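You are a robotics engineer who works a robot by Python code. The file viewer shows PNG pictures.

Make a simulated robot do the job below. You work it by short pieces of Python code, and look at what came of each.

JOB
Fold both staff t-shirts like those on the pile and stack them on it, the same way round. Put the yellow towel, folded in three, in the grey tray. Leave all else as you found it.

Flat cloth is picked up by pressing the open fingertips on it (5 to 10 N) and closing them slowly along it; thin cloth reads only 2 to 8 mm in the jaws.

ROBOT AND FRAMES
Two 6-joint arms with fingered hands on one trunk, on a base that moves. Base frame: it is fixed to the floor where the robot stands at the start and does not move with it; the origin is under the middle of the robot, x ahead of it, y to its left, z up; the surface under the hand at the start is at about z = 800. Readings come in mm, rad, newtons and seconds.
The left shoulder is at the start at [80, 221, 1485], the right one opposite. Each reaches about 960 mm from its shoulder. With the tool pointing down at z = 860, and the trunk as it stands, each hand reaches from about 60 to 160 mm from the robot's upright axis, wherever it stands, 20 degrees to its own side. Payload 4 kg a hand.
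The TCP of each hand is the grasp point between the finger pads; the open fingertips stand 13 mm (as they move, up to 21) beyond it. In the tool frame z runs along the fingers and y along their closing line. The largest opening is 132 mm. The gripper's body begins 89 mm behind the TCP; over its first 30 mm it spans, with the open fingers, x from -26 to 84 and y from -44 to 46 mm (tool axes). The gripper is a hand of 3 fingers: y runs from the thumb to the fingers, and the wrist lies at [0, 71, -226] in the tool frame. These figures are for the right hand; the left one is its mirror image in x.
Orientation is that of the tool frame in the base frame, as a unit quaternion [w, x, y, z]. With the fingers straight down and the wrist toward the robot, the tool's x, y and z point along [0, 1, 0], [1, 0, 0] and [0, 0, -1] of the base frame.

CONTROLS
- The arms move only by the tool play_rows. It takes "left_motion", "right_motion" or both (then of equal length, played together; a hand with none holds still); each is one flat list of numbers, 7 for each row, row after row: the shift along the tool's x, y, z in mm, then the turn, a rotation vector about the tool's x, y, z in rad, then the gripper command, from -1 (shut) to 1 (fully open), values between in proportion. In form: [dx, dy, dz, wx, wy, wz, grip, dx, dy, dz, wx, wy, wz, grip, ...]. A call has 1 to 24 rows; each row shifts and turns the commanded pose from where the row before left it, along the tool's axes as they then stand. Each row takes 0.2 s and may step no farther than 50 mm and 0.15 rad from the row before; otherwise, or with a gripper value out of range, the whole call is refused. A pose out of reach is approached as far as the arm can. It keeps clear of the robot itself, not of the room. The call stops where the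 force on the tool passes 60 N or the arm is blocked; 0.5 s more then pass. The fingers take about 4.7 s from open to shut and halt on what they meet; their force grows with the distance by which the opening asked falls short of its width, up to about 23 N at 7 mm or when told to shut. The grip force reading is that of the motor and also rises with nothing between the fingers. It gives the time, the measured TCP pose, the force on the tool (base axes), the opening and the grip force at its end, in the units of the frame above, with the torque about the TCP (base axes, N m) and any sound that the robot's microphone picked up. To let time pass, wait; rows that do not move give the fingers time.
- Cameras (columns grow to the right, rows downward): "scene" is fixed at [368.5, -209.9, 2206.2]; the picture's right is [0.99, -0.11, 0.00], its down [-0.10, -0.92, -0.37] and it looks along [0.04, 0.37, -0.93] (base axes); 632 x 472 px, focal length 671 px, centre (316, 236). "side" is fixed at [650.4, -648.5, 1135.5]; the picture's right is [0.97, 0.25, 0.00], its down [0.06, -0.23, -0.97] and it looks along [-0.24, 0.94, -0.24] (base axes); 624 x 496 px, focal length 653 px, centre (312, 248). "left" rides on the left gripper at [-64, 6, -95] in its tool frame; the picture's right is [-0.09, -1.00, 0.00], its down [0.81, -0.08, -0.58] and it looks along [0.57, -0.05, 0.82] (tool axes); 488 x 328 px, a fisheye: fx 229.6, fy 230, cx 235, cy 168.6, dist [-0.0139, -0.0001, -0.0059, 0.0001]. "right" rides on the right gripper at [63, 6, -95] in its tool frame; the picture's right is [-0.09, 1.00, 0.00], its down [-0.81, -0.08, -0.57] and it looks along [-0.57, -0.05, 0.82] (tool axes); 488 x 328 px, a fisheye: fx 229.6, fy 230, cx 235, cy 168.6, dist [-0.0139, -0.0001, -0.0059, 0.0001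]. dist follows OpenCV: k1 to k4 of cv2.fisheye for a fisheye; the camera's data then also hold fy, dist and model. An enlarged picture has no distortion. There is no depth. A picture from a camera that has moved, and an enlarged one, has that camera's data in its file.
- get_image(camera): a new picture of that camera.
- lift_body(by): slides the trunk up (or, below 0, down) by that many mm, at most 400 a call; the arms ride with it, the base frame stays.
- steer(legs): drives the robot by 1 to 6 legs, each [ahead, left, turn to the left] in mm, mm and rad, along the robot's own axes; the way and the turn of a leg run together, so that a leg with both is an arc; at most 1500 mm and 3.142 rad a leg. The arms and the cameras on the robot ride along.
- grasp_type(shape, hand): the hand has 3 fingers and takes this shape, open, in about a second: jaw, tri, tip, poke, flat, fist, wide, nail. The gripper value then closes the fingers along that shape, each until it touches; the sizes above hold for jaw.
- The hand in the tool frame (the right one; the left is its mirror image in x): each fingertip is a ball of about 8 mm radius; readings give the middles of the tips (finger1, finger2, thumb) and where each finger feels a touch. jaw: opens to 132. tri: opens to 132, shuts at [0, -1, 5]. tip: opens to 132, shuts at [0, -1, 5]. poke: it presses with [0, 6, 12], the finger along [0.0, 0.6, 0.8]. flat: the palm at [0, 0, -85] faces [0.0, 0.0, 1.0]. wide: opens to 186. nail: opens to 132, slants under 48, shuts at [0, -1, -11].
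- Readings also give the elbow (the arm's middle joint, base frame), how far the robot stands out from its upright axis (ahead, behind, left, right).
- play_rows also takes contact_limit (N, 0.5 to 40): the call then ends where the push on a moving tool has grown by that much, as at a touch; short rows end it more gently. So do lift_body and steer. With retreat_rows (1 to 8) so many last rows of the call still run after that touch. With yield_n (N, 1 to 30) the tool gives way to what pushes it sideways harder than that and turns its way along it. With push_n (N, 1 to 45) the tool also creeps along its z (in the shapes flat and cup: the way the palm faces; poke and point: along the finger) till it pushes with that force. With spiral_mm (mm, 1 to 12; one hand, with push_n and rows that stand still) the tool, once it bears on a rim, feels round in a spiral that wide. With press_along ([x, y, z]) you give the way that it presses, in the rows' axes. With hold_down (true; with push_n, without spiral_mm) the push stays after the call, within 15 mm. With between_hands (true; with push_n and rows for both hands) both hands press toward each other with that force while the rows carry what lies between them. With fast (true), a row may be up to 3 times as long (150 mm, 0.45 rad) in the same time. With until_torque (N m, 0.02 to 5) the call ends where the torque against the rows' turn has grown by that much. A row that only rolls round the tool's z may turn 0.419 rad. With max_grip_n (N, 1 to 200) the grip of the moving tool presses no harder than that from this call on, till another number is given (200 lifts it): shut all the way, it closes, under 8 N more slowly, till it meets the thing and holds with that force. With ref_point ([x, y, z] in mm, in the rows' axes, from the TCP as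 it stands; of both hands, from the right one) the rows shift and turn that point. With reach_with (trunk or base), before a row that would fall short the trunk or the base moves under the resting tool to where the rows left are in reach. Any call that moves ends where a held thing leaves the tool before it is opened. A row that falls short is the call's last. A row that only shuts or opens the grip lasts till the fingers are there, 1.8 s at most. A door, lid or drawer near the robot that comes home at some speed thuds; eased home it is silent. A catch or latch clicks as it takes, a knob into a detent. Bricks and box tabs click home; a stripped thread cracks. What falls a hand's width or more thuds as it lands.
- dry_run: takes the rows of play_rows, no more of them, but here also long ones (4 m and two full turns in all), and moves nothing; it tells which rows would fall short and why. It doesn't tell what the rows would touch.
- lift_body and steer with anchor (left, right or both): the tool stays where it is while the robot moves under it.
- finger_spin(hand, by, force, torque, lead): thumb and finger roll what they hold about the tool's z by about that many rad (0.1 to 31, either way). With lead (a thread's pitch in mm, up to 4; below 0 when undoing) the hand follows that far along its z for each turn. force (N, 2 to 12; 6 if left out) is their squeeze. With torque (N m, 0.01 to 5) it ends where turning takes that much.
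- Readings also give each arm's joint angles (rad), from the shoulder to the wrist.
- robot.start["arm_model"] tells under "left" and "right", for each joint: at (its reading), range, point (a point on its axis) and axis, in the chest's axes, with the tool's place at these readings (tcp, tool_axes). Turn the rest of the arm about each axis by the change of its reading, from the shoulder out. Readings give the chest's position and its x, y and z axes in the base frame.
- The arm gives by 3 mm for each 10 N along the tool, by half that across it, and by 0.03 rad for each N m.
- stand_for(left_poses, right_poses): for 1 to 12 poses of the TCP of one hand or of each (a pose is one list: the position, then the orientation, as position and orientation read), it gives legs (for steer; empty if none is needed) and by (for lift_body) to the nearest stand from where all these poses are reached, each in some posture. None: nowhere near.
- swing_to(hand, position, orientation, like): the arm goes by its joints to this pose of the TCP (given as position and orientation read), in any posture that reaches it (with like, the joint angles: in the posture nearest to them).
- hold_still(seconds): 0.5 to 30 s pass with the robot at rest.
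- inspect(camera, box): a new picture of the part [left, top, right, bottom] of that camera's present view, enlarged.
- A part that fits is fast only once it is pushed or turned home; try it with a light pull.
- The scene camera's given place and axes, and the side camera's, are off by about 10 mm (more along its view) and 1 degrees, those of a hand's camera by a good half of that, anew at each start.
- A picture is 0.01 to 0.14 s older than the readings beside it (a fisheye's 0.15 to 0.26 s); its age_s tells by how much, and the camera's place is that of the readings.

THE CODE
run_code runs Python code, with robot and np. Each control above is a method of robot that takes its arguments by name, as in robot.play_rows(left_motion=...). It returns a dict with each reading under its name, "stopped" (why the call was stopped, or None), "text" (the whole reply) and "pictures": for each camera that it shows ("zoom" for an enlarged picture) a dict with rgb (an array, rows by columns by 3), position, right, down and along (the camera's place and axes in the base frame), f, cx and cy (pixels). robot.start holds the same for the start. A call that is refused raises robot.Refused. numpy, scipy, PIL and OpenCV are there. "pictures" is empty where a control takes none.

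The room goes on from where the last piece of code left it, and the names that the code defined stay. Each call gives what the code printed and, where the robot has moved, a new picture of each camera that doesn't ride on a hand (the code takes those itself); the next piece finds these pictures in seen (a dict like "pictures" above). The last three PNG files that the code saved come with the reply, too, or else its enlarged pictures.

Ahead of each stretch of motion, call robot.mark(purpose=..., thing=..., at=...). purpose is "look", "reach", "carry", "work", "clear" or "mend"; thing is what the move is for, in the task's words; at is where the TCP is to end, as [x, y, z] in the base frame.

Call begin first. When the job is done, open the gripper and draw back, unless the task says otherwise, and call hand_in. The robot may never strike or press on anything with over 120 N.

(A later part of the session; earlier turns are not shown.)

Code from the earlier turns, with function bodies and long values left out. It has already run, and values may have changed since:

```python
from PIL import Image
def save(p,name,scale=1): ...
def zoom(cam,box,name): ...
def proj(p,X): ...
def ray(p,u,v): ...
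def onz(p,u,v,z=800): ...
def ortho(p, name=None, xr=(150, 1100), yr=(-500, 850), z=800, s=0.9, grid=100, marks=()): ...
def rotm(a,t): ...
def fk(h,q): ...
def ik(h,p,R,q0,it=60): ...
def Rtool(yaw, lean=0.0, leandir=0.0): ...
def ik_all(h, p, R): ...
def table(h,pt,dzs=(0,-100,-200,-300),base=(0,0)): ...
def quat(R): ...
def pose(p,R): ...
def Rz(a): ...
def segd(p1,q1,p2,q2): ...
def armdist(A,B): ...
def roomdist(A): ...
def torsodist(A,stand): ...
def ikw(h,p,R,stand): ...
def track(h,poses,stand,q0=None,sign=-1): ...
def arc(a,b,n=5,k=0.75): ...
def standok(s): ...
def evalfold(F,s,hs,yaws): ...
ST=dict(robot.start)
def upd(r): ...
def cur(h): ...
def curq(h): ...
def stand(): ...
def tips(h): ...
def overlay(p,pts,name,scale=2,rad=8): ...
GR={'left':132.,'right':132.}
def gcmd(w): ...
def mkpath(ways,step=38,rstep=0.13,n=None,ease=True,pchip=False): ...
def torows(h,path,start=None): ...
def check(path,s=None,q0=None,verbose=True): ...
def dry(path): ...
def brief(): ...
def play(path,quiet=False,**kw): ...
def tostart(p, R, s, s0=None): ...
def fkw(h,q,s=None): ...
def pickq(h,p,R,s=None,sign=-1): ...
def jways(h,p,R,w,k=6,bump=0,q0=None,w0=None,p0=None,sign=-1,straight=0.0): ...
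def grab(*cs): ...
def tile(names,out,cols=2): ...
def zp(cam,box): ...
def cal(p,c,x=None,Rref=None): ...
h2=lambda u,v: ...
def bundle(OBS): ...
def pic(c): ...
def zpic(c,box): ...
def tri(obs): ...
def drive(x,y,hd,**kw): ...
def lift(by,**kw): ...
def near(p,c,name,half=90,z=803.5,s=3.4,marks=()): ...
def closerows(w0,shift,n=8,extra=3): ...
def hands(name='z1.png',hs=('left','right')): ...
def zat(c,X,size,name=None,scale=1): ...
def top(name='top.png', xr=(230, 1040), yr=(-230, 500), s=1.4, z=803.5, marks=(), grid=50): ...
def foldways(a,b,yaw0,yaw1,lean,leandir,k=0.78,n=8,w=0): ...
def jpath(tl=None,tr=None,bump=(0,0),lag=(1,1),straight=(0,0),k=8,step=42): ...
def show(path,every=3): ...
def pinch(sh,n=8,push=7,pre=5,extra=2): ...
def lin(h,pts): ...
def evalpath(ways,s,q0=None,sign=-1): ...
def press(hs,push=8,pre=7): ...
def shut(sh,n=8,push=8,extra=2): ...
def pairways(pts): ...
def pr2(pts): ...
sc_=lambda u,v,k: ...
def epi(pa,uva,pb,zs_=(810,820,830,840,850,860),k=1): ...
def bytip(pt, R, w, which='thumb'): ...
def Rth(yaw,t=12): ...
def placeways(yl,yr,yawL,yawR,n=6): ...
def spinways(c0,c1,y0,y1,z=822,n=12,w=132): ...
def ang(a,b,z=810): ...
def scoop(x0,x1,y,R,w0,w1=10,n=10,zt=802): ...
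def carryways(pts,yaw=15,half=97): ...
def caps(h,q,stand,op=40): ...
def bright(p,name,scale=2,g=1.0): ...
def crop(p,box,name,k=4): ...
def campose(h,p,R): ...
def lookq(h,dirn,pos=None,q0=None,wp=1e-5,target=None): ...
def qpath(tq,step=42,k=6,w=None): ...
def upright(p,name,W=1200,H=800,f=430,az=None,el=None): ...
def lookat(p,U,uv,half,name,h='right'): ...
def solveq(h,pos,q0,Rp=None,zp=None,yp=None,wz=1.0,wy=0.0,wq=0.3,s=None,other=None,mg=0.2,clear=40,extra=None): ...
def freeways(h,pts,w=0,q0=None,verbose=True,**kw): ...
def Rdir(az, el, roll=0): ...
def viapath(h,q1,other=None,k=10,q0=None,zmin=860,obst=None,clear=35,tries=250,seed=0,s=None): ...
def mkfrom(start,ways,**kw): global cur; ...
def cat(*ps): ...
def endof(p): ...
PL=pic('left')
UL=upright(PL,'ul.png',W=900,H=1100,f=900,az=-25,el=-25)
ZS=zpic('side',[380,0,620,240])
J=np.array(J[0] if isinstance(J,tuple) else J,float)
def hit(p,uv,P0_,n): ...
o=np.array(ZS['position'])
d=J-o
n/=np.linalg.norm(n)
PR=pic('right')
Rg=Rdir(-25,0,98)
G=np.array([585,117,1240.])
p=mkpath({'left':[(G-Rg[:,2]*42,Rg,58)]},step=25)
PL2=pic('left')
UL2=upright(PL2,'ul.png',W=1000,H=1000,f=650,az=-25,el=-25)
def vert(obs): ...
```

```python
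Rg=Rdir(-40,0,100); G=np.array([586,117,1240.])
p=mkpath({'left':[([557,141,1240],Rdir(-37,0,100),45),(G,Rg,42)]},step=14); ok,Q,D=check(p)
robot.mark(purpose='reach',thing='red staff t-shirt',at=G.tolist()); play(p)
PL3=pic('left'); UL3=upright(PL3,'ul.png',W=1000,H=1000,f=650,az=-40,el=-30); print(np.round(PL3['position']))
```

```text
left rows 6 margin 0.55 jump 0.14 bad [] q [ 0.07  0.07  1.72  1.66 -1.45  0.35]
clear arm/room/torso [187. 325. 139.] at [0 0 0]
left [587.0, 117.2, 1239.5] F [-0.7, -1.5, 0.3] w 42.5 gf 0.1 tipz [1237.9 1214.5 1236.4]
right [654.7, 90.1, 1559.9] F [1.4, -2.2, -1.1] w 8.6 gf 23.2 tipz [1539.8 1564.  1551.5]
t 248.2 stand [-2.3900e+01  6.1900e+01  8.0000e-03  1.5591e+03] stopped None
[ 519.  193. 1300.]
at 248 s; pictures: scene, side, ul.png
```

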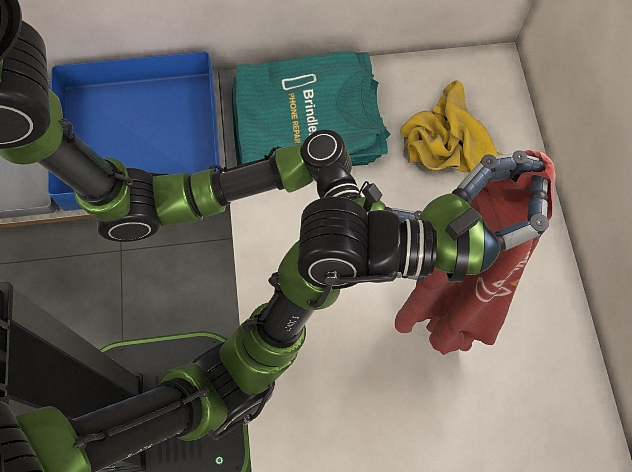

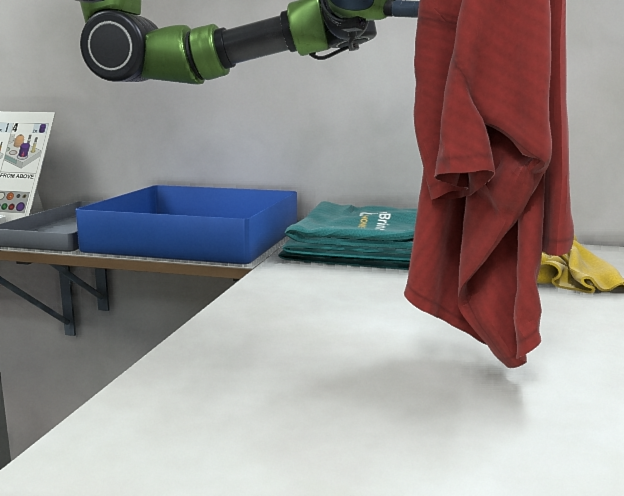

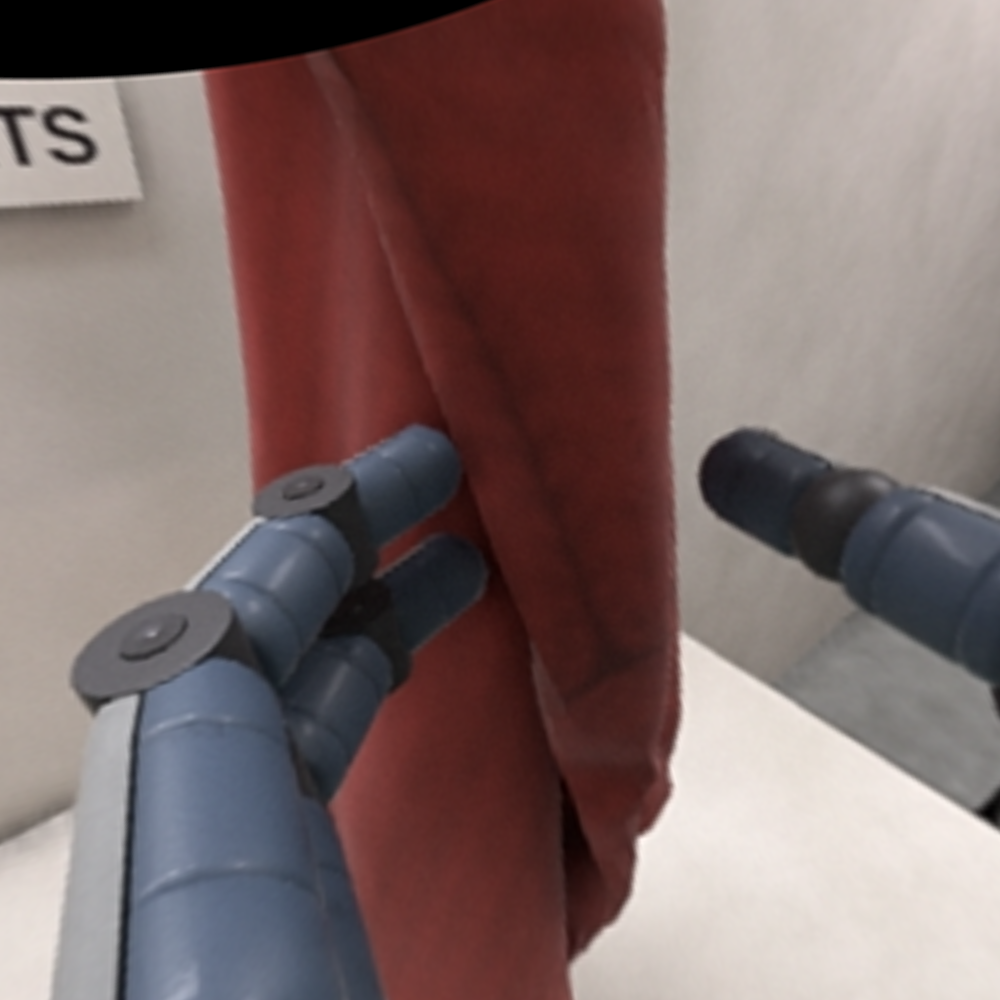

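```python
robot.mark(purpose='reach',thing='red staff t-shirt',at=[588,114,1240])
rows=[]
for i in range(1,8): rows+=[0,-0.3,0.5,0,0,0,gcmd(42*(1-i/7))]
rows+=[0,0,0,0,0,0,-1]*2
upd(robot.play_rows(left_motion=rows)); GR['left']=0; brief()
PL3=pic('left'); UL3=upright(PL3,'ul.png',W=1000,H=1000,f=650,az=-40,el=-30)
```

```text
left [587.7, 113.7, 1240.2] F [-0.8, -1.3, 0.0] w 11.8 gf 22.7 tipz [1242.6 1218.9 1232.7]
right [654.5, 90.0, 1560.0] F [1.3, -2.1, -1.2] w 8.6 gf 23.0 tipz [1539.9 1564.1 1551.6]
t 251.0 stand [-2.3900e+01  6.1900e+01  8.0000e-03  1.5591e+03] stopped None
at 251 s; pictures: scene, side, ul.png
```

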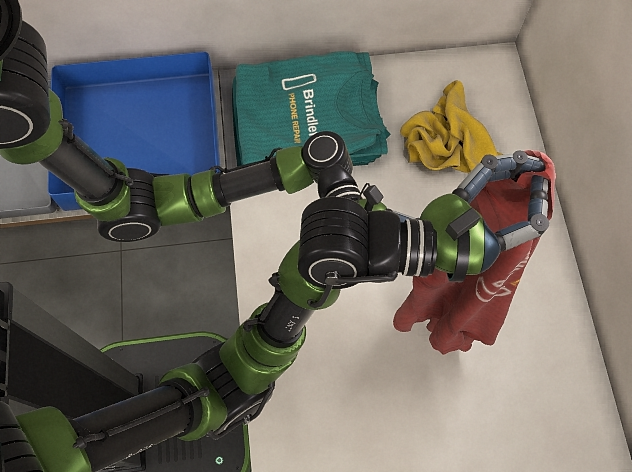

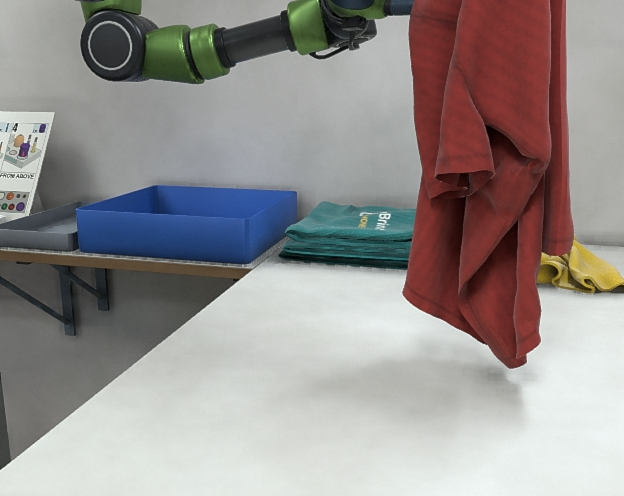

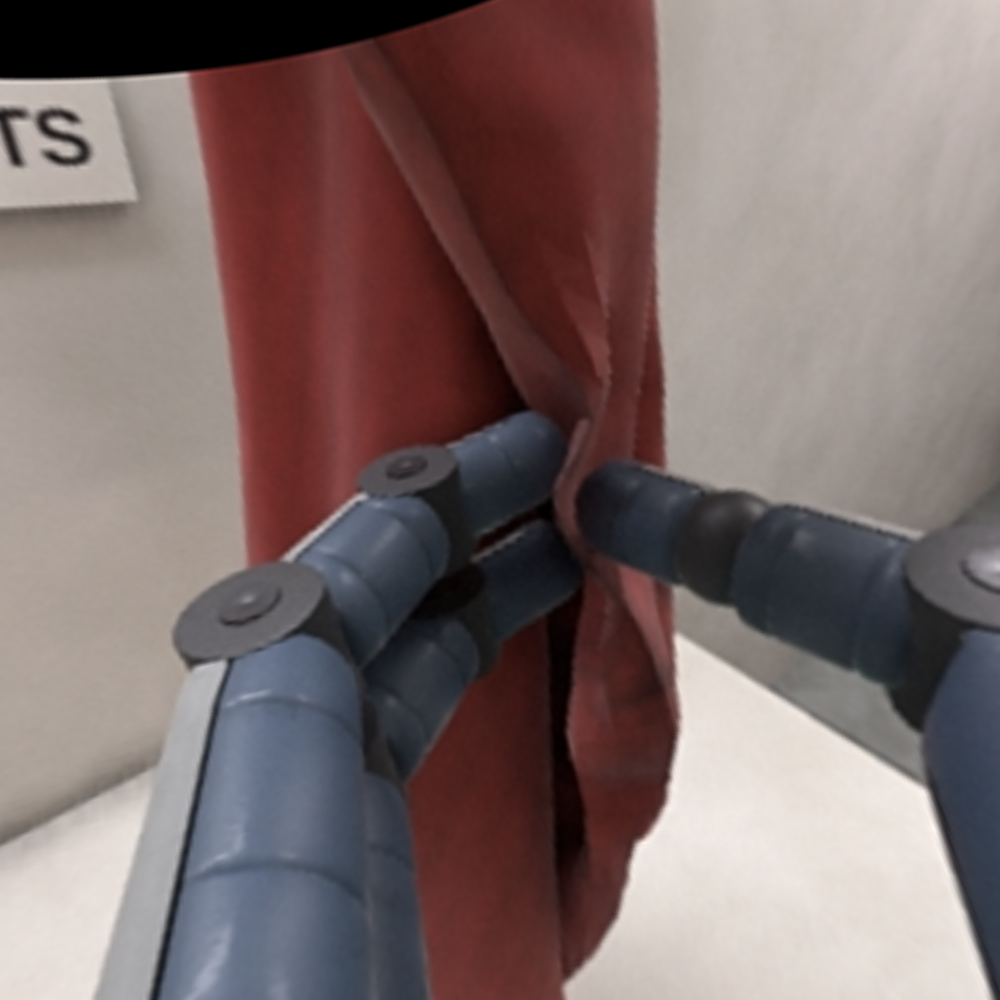

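```python
s=stand()
for x,z,el in [(750,1520,0),(820,1520,0),(880,1520,0),(880,1520,-10),(920,1490,0),(920,1490,-10),(940,1470,-10),(800,1380,-20),(650,1230,-25),(500,1070,-30),(380,930,-35),(300,850,-40),(250,815,-40),(250,815,-55),(250,815,-25)]:
    o=[]
    for h,y in (('left',255),('right',-85)):
        so=[a for a in ikw(h,[x,y,z],Rdir(0,el,0),s) if a[0][4]<0]
        o.append((np.round(so[0][0],2).tolist(),round(so[0][1],2),round(torsodist(caps(h,so[0][0],s),s))) if so else None)
    print((x,z,el),o)
```

```text
(750, 1520, 0) [([-0.07, 0.73, 1.92, -0.05, -1.78, 0.03], np.float64(0.23), 274), ([-0.15, 0.73, 1.91, -0.12, -1.78, 0.07], np.float64(0.22), 266)]
(820, 1520, 0) [([-0.06, 0.85, 1.64, -0.04, -1.62, 0.03], np.float64(0.38), 284), ([-0.13, 0.85, 1.64, -0.1, -1.63, 0.08], np.float64(0.38), 277)]
(880, 1520, 0) [([-0.06, 0.97, 1.37, -0.04, -1.47, 0.03], np.float64(0.54), 295), ([-0.11, 0.97, 1.37, -0.09, -1.47, 0.09], np.float64(0.53), 288)]
(880, 1520, -10) [([-0.05, 1.08, 1.27, -0.03, -1.65, 0.03], np.float64(0.36), 303), ([-0.11, 1.08, 1.27, -0.08, -1.65, 0.08], np.float64(0.35), 296)]
(920, 1490, 0) [([-0.05, 1.02, 1.15, -0.03, -1.3, 0.04], np.float64(0.7), 299), ([-0.11, 1.02, 1.15, -0.09, -1.31, 0.1], np.float64(0.7), 293)]
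(920, 1490, -10) [([-0.05, 1.13, 1.04, -0.03, -1.48, 0.04], np.float64(0.53), 307), ([-0.1, 1.13, 1.04, -0.07, -1.48, 0.09], np.float64(0.53), 301)]
(940, 1470, -10) [([-0.05, 1.17, 0.9, -0.03, -1.37, 0.04], np.float64(0.64), 310), ([-0.1, 1.17, 0.9, -0.07, -1.38, 0.1], np.float64(0.63), 304)]
(800, 1380, -20) [([-0.06, 0.76, 1.57, -0.03, -1.81, 0.04], np.float64(0.2), 277), ([-0.12, 0.76, 1.56, -0.07, -1.81, 0.1], np.float64(0.2), 271)]
(650, 1230, -25) [([-0.07, 0.26, 1.98, -0.03, -1.81, 0.05], np.float64(0.2), 229), ([-0.16, 0.26, 1.98, -0.08, -1.81, 0.14], np.float64(0.2), 224)]
(500, 1070, -30) [([-0.11, -0.24, 2.08, -0.03, -1.5, 0.09], np.float64(0.48), 116), ([-0.24, -0.22, 2.07, -0.09, -1.52, 0.24], np.float64(0.49), 123)]
(380, 930, -35) [([-0.16, -0.5, 1.9, -0.04, -1.15, 0.17], np.float64(0.65), 83), ([-0.38, -0.48, 1.89, -0.11, -1.17, 0.41], np.float64(0.68), 114)]
(300, 850, -40) [([-0.24, -0.58, 1.72, -0.05, -0.98, 0.25], np.float64(0.57), 92), ([-0.55, -0.55, 1.71, -0.11, -1.02, 0.61], np.float64(0.61), 134)]
(250, 815, -40) [([-0.39, -0.63, 1.62, -0.08, -0.83, 0.43], np.float64(0.52), 116), ([-0.82, -0.58, 1.6, -0.16, -0.91, 0.92], np.float64(0.57), 146)]
(250, 815, -55) [([-0.23, -0.55, 1.68, 0.02, -1.22, 0.21], np.float64(0.6), 91), ([-0.53, -0.52, 1.67, 0.05, -1.23, 0.52], np.float64(0.63), 132)]
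(250, 815, -25) [([-0.88, -0.63, 1.45, -0.59, -0.62, 1.32], np.float64(0.52), 137), ([-1.29, -0.56, 1.44, -0.57, -0.85, 1.68], np.float64(0.57), 112)]
at 251 s; pictures: none, as the robot has not moved
```

```python
pL,RL=cur('left'); pR,RR=cur('right')
d0=(pL-pR); d1=np.array([0,338,0.]); wl=[];wr=[]
for t in np.arange(1,7)/6:
    r=pR+(np.array([850,-84,1540])-pR)*t+[0,0,15*np.sin(np.pi*t)]
    a=d0/np.linalg.norm(d0); b=d1/np.linalg.norm(d1); om=np.arccos(a@b)
    u=(np.sin((1-t)*om)*a+np.sin(t*om)*b)/np.sin(om); L=328+10*t-18*np.sin(np.pi*t)
    wr.append((r,Rdir(30*(1-t),0,90*(1-t)),0)); wl.append((r+u*L,Rdir(-40*(1-t),0,100*(1-t)),0))
    print(np.round(r),np.round(r+u*L))
p=mkpath({'left':wl,'right':wr},step=34); ok,Q,D=check(p)
if ok and D.min()>25:
    robot.mark(purpose='work',thing='red staff t-shirt',at=np.round(wl[-1][0]).tolist()); play(p); hands('h.png')
```

```text
[ 687.   61. 1564.] [ 625.  163. 1266.]
[ 720.   32. 1566.] [ 665.  203. 1306.]
[ 752.    3. 1565.] [ 708.  234. 1355.]
[ 785.  -26. 1560.] [ 754.  254. 1410.]
[ 817.  -55. 1551.] [ 801.  262. 1472.]
[ 850.  -84. 1540.] [ 850.  254. 1540.]
left rows 17 margin 0.42 jump 0.13 bad [] q [-0.06  0.94  1.51 -0.04 -1.58  0.03]
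right rows 17 margin 0.33 jump 0.10 bad [] q [-0.12  0.95  1.5  -0.1  -1.58  0.08]
clear arm/room/torso [166. 145. 204.] at [16 16  0]
left [849.7, 250.5, 1540.4] F [-1.1, -2.0, -0.4] w 8.0 gf 23.5 tipz [1540.4 1539.8 1527.4]
right [850.4, -84.7, 1540.6] F [0.5, -3.4, -0.9] w 7.0 gf 23.0 tipz [1540.3 1539.7 1528.9]
t 255.0 stand [-2.3900e+01  6.1900e+01  8.0000e-03  1.5591e+03] stopped None
at 255 s; pictures: scene, side, h.png
```

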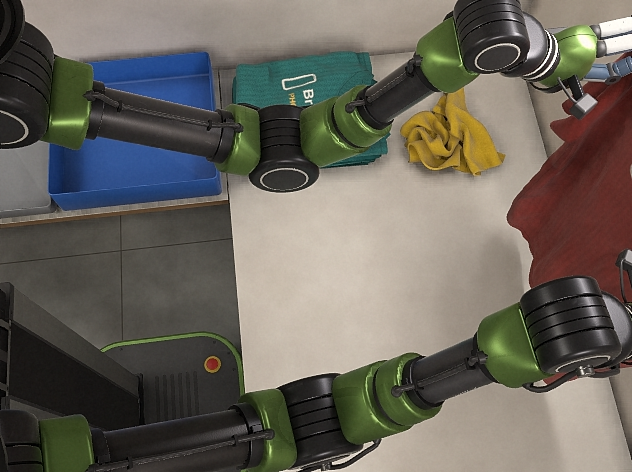

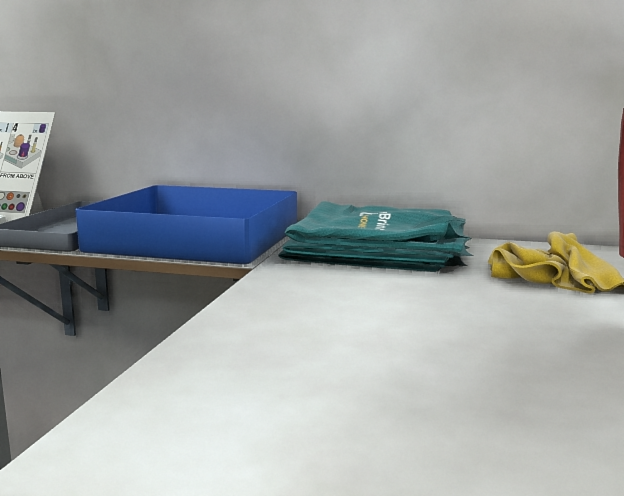

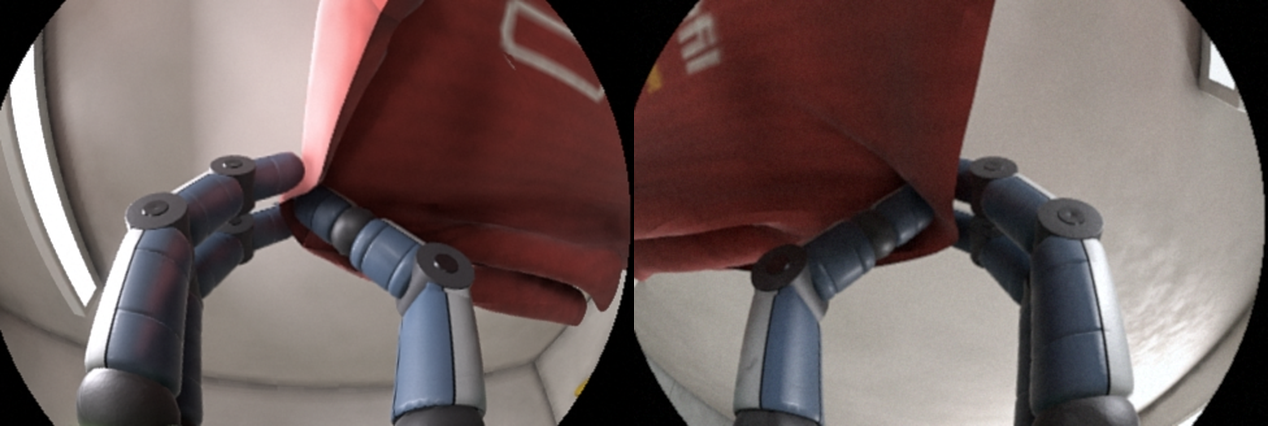

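```python
A=pic('left'); B=pic('right')
UA=upright(A,'ua.png',W=900,H=900,f=330,az=-30,el=-40); UB=upright(B,'ub.png',W=900,H=900,f=330,az=30,el=-40)
tile(['ua.png','ub.png'],'u.png')
Z=zpic('scene',[432,90,632,400]); save(Z,'zc.png',1.6); print(Z['rgb'].shape)
print(ST['left_force'],ST['right_force'])
```

```text
(472, 632, 3)
[-1.1, -2.0, -0.4] [0.5, -3.4, -0.9]
at 258 s; pictures: u.png, zc.png
```

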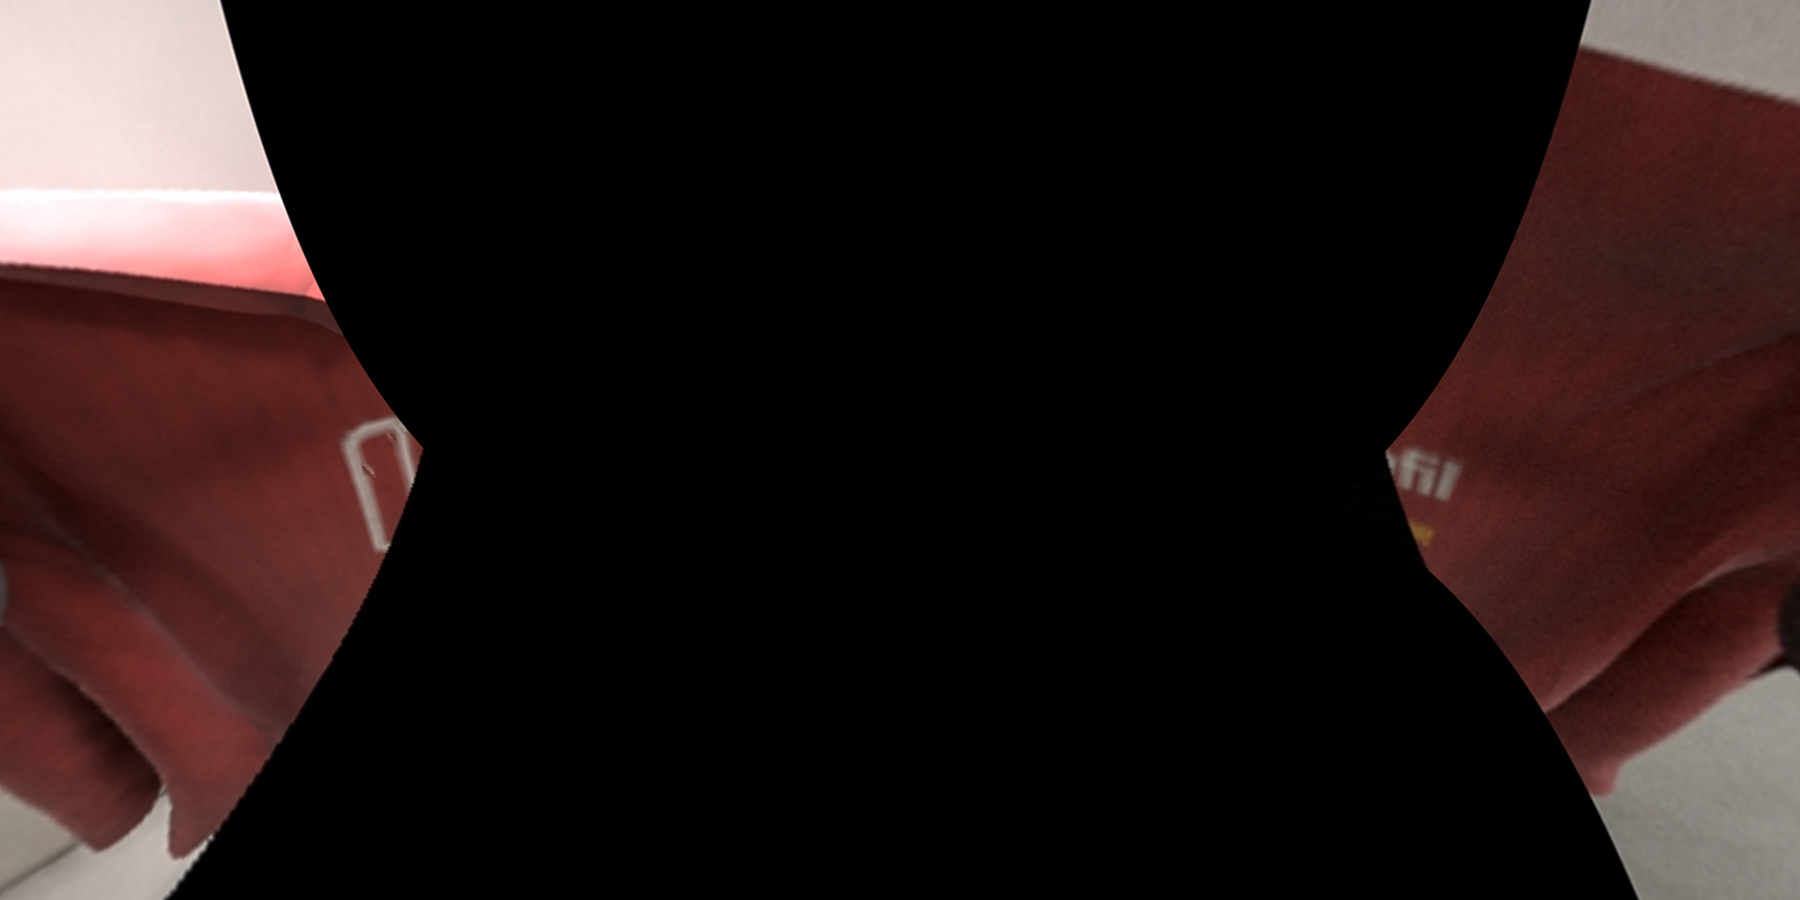

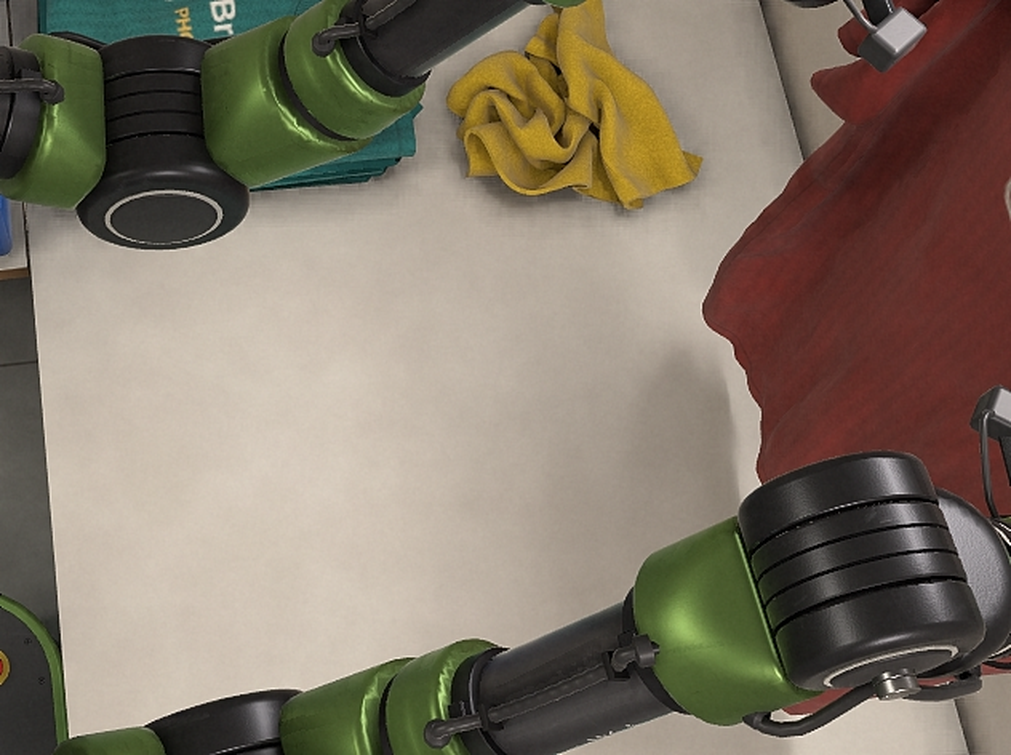

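```python
pts=[(905,1505,-3),(928,1462,-6),(895,1420,-10),(800,1335,-18),(650,1195,-25),(500,1052,-30),(385,935,-35),(315,862,-40),(276,826,-42)]
ways={'left':[([x,256,z],Rdir(0,e,0),0) for x,z,e in pts],'right':[([x,-80,z],Rdir(0,e,0),0) for x,z,e in pts]}
p=mkpath(ways,step=46); ok,Q,D=check(p); print(np.round([a[0] for a in p['left']]).tolist())
if ok and D.min()>20:
    robot.mark(purpose='work',thing='red staff t-shirt',at=[276,256,826]); play(p); top('top.png',xr=(180,1040),yr=(-230,520),s=1.3)
```

```text
left rows 25 margin 0.28 jump 0.19 bad [] q [-0.27 -0.59  1.66 -0.04 -0.94  0.28]
right rows 25 margin 0.28 jump 0.19 bad [] q [-0.65 -0.54  1.64 -0.1  -0.99  0.71]
clear arm/room/torso [164.  67.  83.] at [ 0 24 20]
[[867.0, 253.0, 1532.0], [898.0, 256.0, 1512.0], [926.0, 256.0, 1475.0], [915.0, 256.0, 1438.0], [879.0, 256.0, 1407.0], [846.0, 256.0, 1377.0], [815.0, 256.0, 1349.0], [784.0, 256.0, 1321.0], [753.0, 256.0, 1291.0], [721.0, 256.0, 1262.0], [689.0, 256.0, 1232.0], [657.0, 256.0, 1201.0], [625.0, 256.0, 1171.0], [593.0, 256.0, 1142.0], [562.0, 256.0, 1112.0], [530.0, 256.0, 1082.0], [499.0, 256.0, 1051.0], [469.0, 256.0, 1021.0], [438.0, 256.0, 990.0], [408.0, 256.0, 959.0], [378.0, 256.0, 927.0], [348.0, 256.0, 895.0], [317.0, 256.0, 864.0], [291.0, 256.0, 839.0], [276.0, 256.0, 826.0]]
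left [277.4, 255.3, 824.7] F [0.4, -1.6, 0.1] w 7.3 gf 23.4 tipz [818.4 819.3 811.8]
right [278.2, -80.4, 824.5] F [0.0, -1.8, -0.9] w 6.8 gf 23.0 tipz [820.  819.8 814.1]
t 265.4 stand [-2.3900e+01  6.1900e+01  8.0000e-03  1.5592e+03] stopped None
at 266 s; pictures: scene, side, top.png
```

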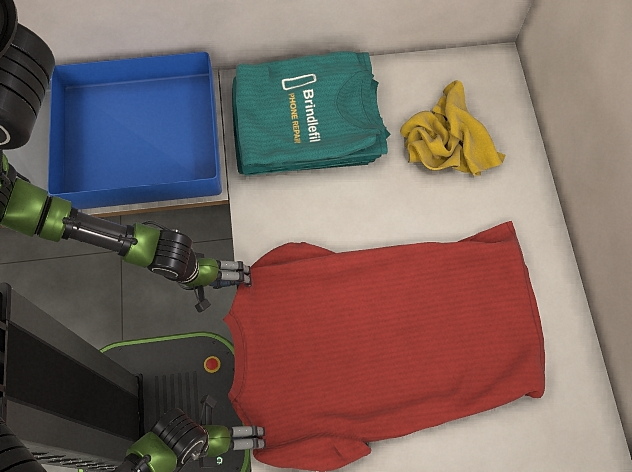

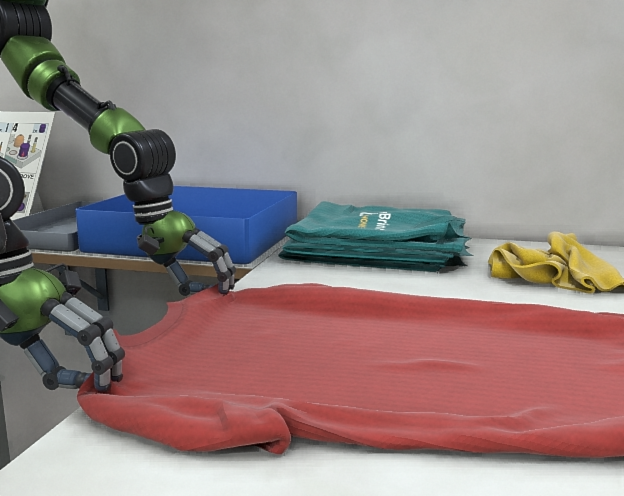

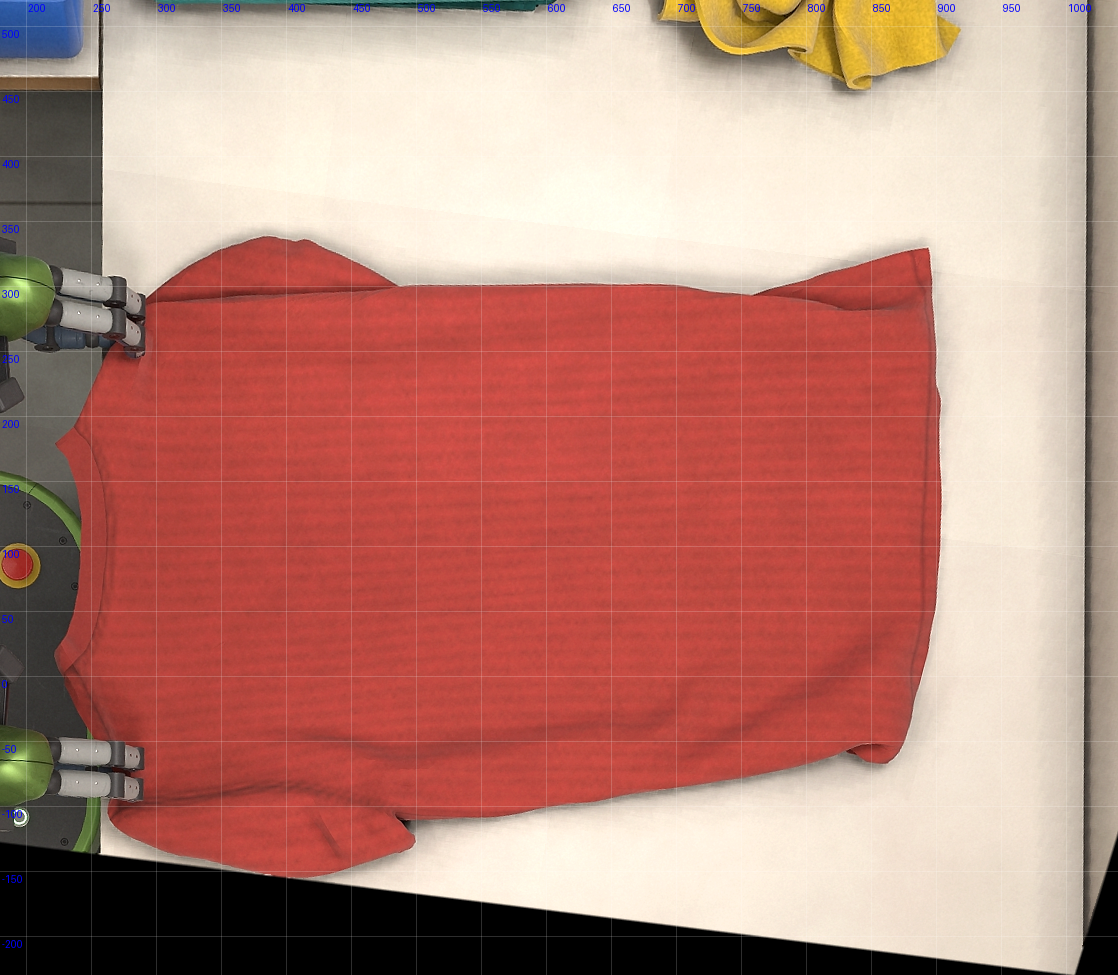

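```python
z1=zpic('side',[60,330,340,480]); save(z1,'z1.png',1.9)
z2=zpic('side',[330,350,624,490]); save(z2,'z2.png',1.9)
a=zat('scene',[860,-50,805],200,'a.png',1); b=zat('scene',[850,310,805],220,'b.png',1); c=zat('scene',[390,310,805],280,'c.png',1); d=zat('scene',[390,-100,805],280,'d.png',1)
tile(['c.png','b.png','d.png','a.png'],'z3.png')
```

```text
at 266 s; pictures: z1.png, z2.png, z3.png
```

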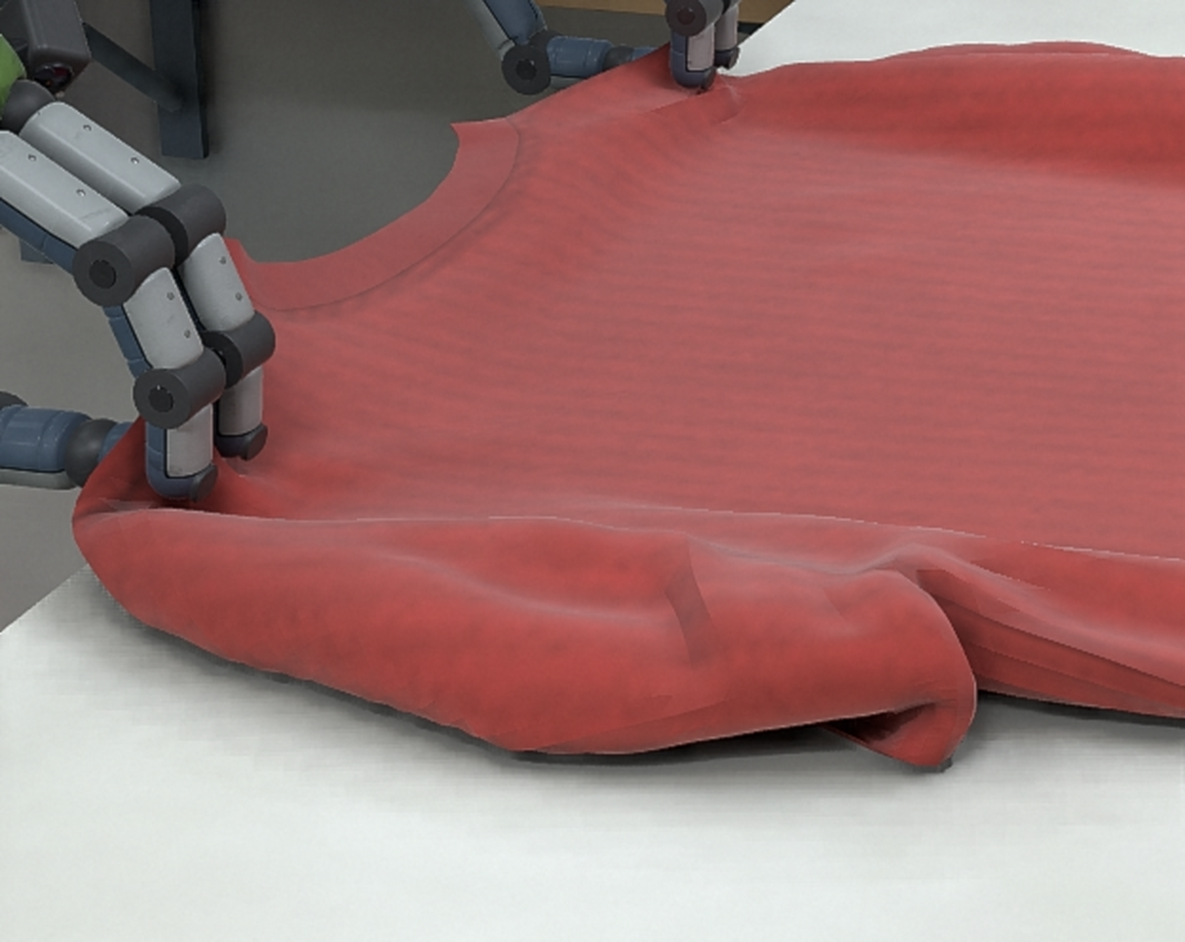

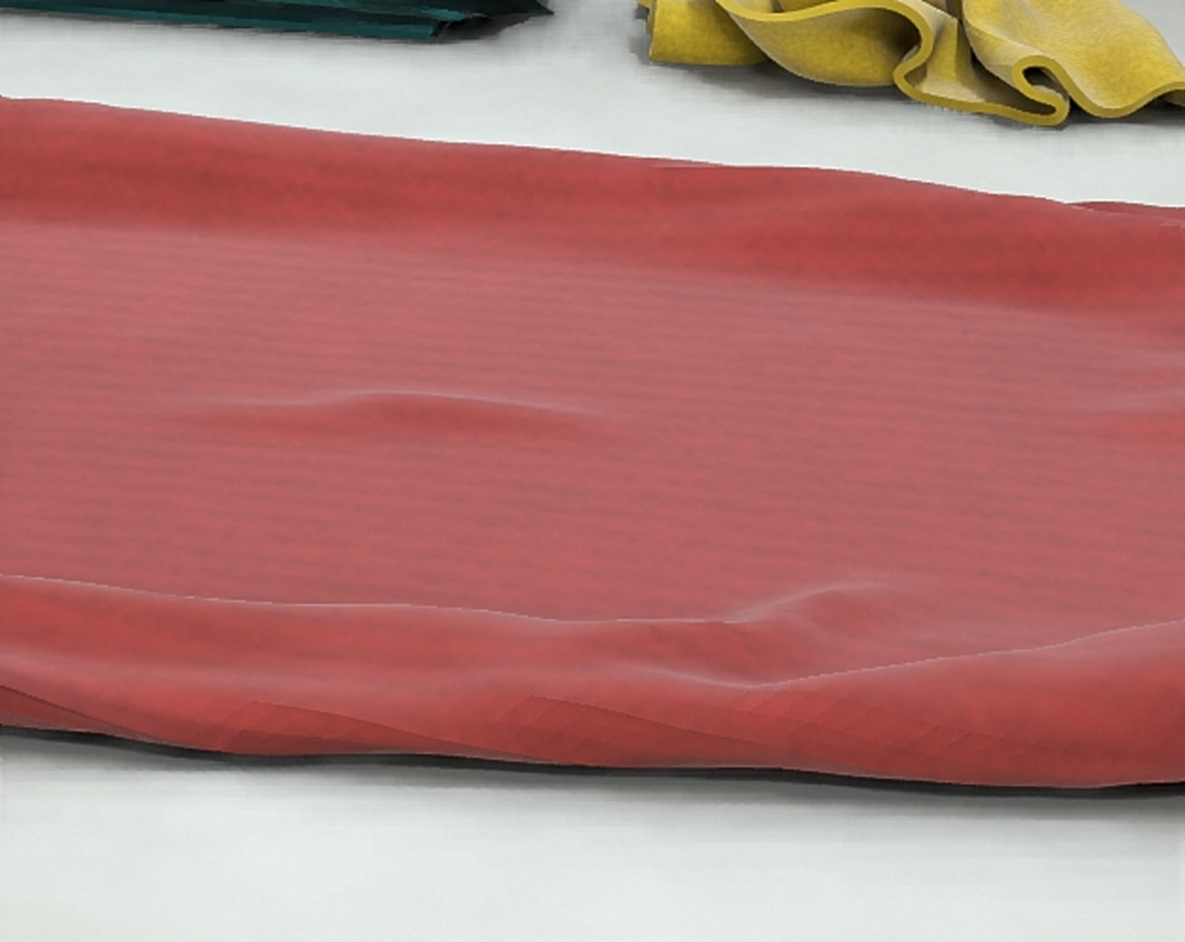

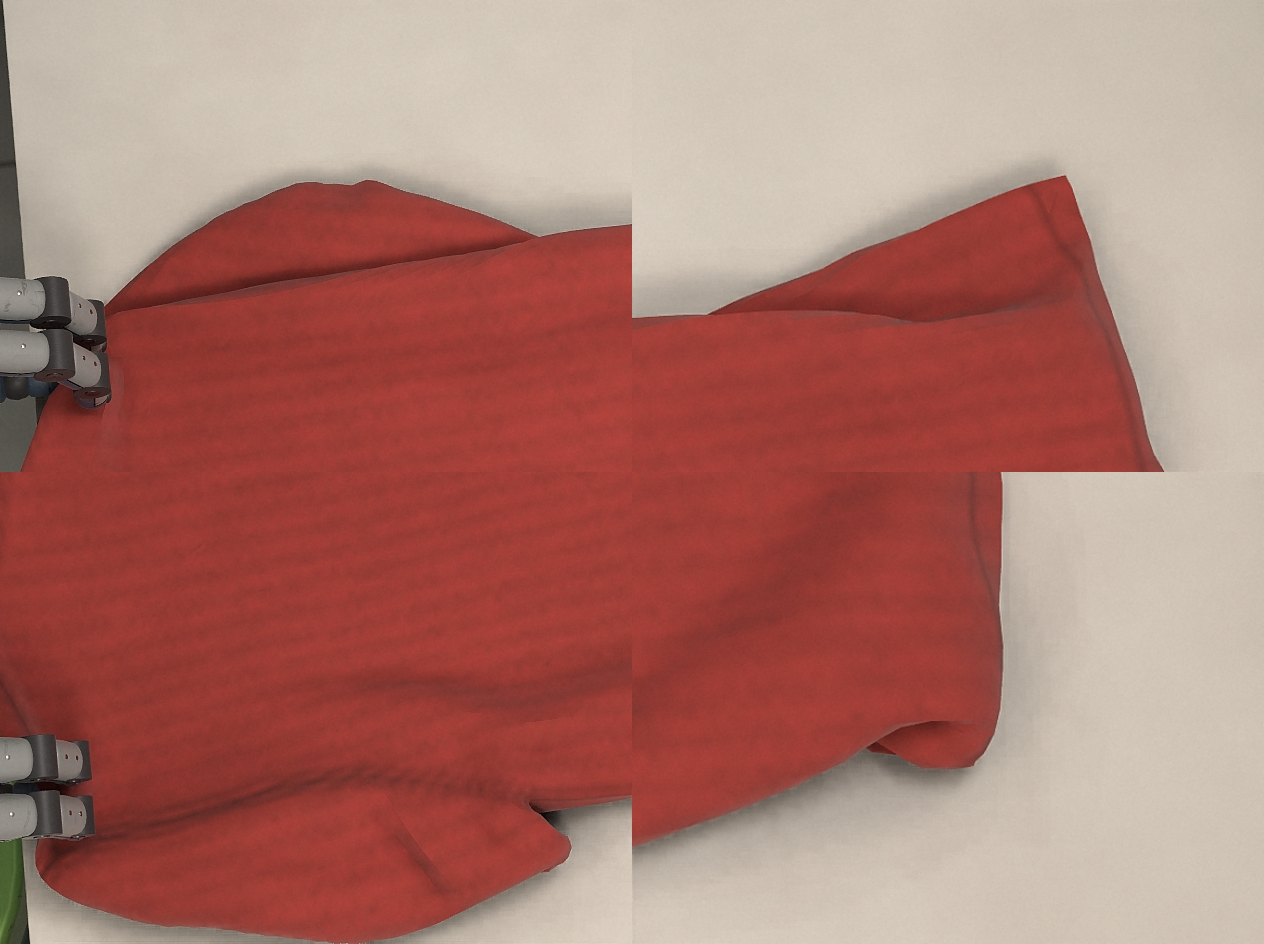

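```python
def enh(p,name,scale=1.6,ch=0):
    a=np.asarray(p['rgb']).astype(float); m=(a[...,0]>1.5*a[...,1])
    g=a[...,ch]; lo,hi=np.percentile(g[m],[1,99.5]) if m.any() else (0,255)
    o=np.clip((g-lo)/(hi-lo),0,1)*235; o=np.stack([o]*3,-1); o[~m]=a[~m]*[0.8,0.9,1.0]
    Image.fromarray(o.astype(np.uint8)).resize((int(a.shape[1]*scale),int(a.shape[0]*scale)),Image.BICUBIC).save(name)
def avg(c,X,size,n=4):
    zs=[zat(c,X,size) for _ in range(n)]; z=dict(zs[0]); z['rgb']=np.mean([np.asarray(q['rgb'],float) for q in zs],0); return z
enh(avg('scene',[830,-30,810],230),'a.png'); enh(avg('scene',[400,310,810],260),'b.png'); enh(avg('scene',[400,-100,810],260),'c.png')
```

```text
at 266 s; pictures: a.png, b.png, c.png
```

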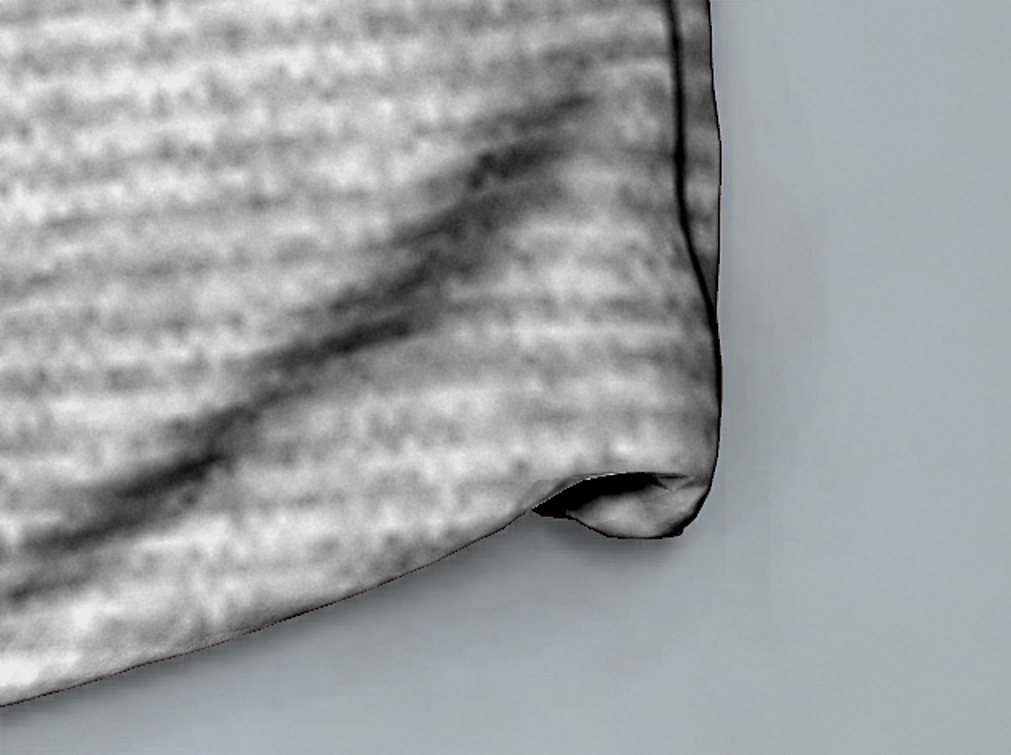

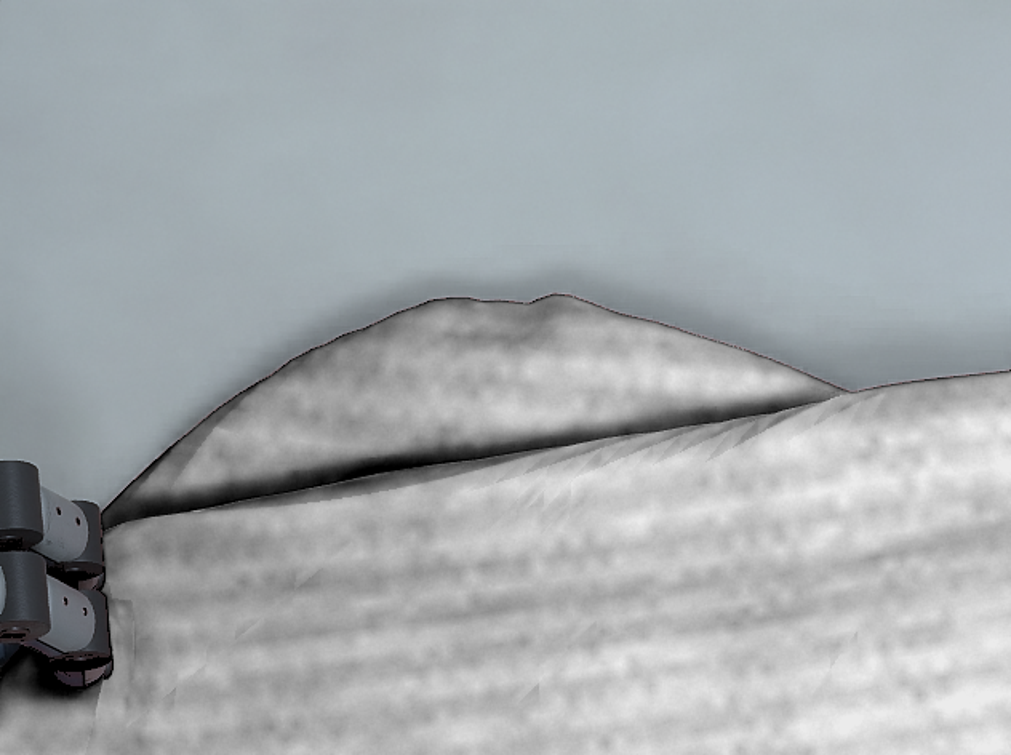

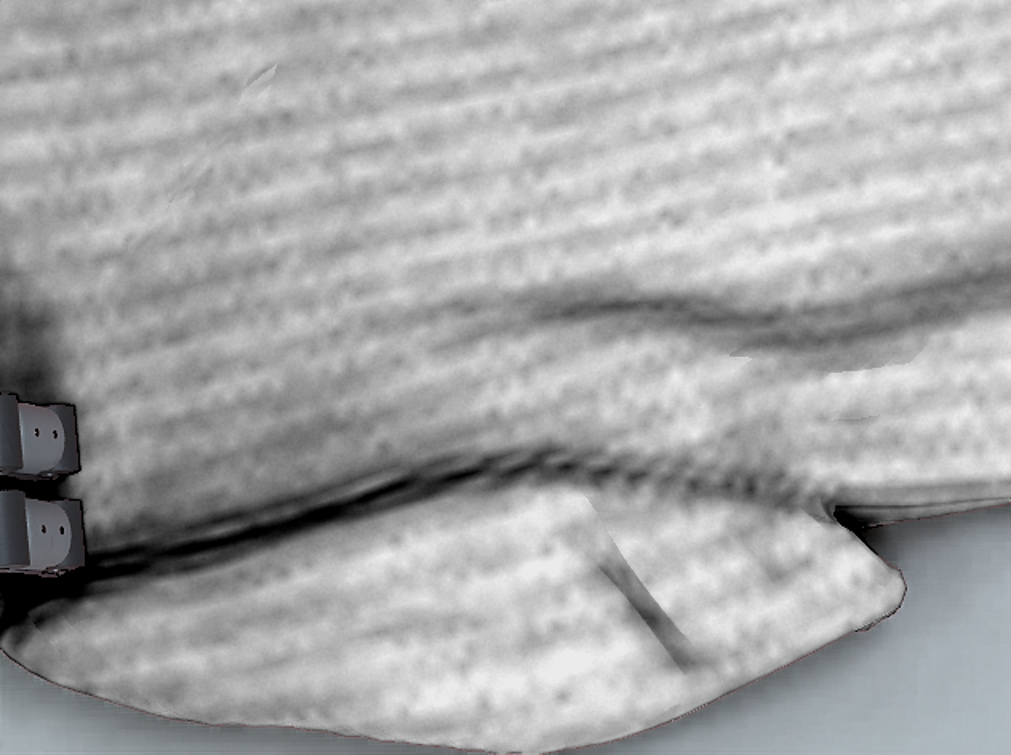

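```python
def basedist(s,P=(290,-370)):
    d=Rz(-s[2])@np.array([P[0]-s[0],P[1]-s[1],0]); r=80
    dx=max(d[0]-(245-r),-(290-r)-d[0],0); dy=max(abs(d[1])-(255-r),0)
    return np.hypot(dx,dy)-r
def wR(yl0=100,yl1=80):
    L=[([835,-35,830],Rtool(110),60),([835,10,930],Rtool(110),0),([875,-128,815],Rtool(yl0),30)]+foldways([875,-128,815],[875,52,830],yl0,yl1,25,90,k=0.9,n=6)
    R=[([445,-122,815],Rtool(-74),30),([455,-170,900],Rtool(-85),0),([455,-205,830],Rtool(-110),0)]+foldways([455,-205,830],[455,130,835],-110,-65,25,90,k=0.8,n=6)
    return {'left':L,'right':R}
res=[]
W_=wR()
for bx in (130,160,190,220):
  for by in (40,80,120,160):
    for hd in (-10,-20,-30):
      for cz in (1340,1400,1460):
        s=(bx,by,np.radians(hd),cz)
        if not standok(s) or basedist(s)<60: continue
        e=evalpath(W_,s)
        if e: res.append((round(min(e[0]*200,e[1].min()),1),(bx,by,hd,cz),round(e[0],2),np.round(e[1]).tolist(),round(basedist(s))))
res.sort(reverse=True)
for r in res[:14]: print(r)
print([ (k,v) for k,v in ST.items() if 'out' in k or 'foot' in k or 'base' in k])
```

```text
(np.float64(21.3), (220, 40, -20, 1460), np.float64(0.11), [89.0, 53.0, 74.0], 111)
(np.float64(20.1), (190, 40, -30, 1460), np.float64(0.1), [71.0, 53.0, 122.0], 102)
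(np.float64(20.0), (160, 40, -30, 1460), np.float64(0.1), [76.0, 53.0, 136.0], 111)
(np.float64(19.3), (220, 40, -30, 1460), np.float64(0.1), [67.0, 53.0, 109.0], 97)
(np.float64(4.4), (190, 80, -30, 1460), np.float64(0.02), [96.0, 53.0, 125.0], 141)
(np.float64(1.8), (220, 80, -30, 1460), np.float64(0.01), [88.0, 53.0, 108.0], 136)
[('stands out', [320.0, 290.0, 330.0, 400.0]), ("left joints allow a turn about the tool's z of", [3.316, -0.698]), ("right joints allow a turn about the tool's z of", [1.745, -3.84])]
at 266 s; pictures: none, as the robot has not moved
```

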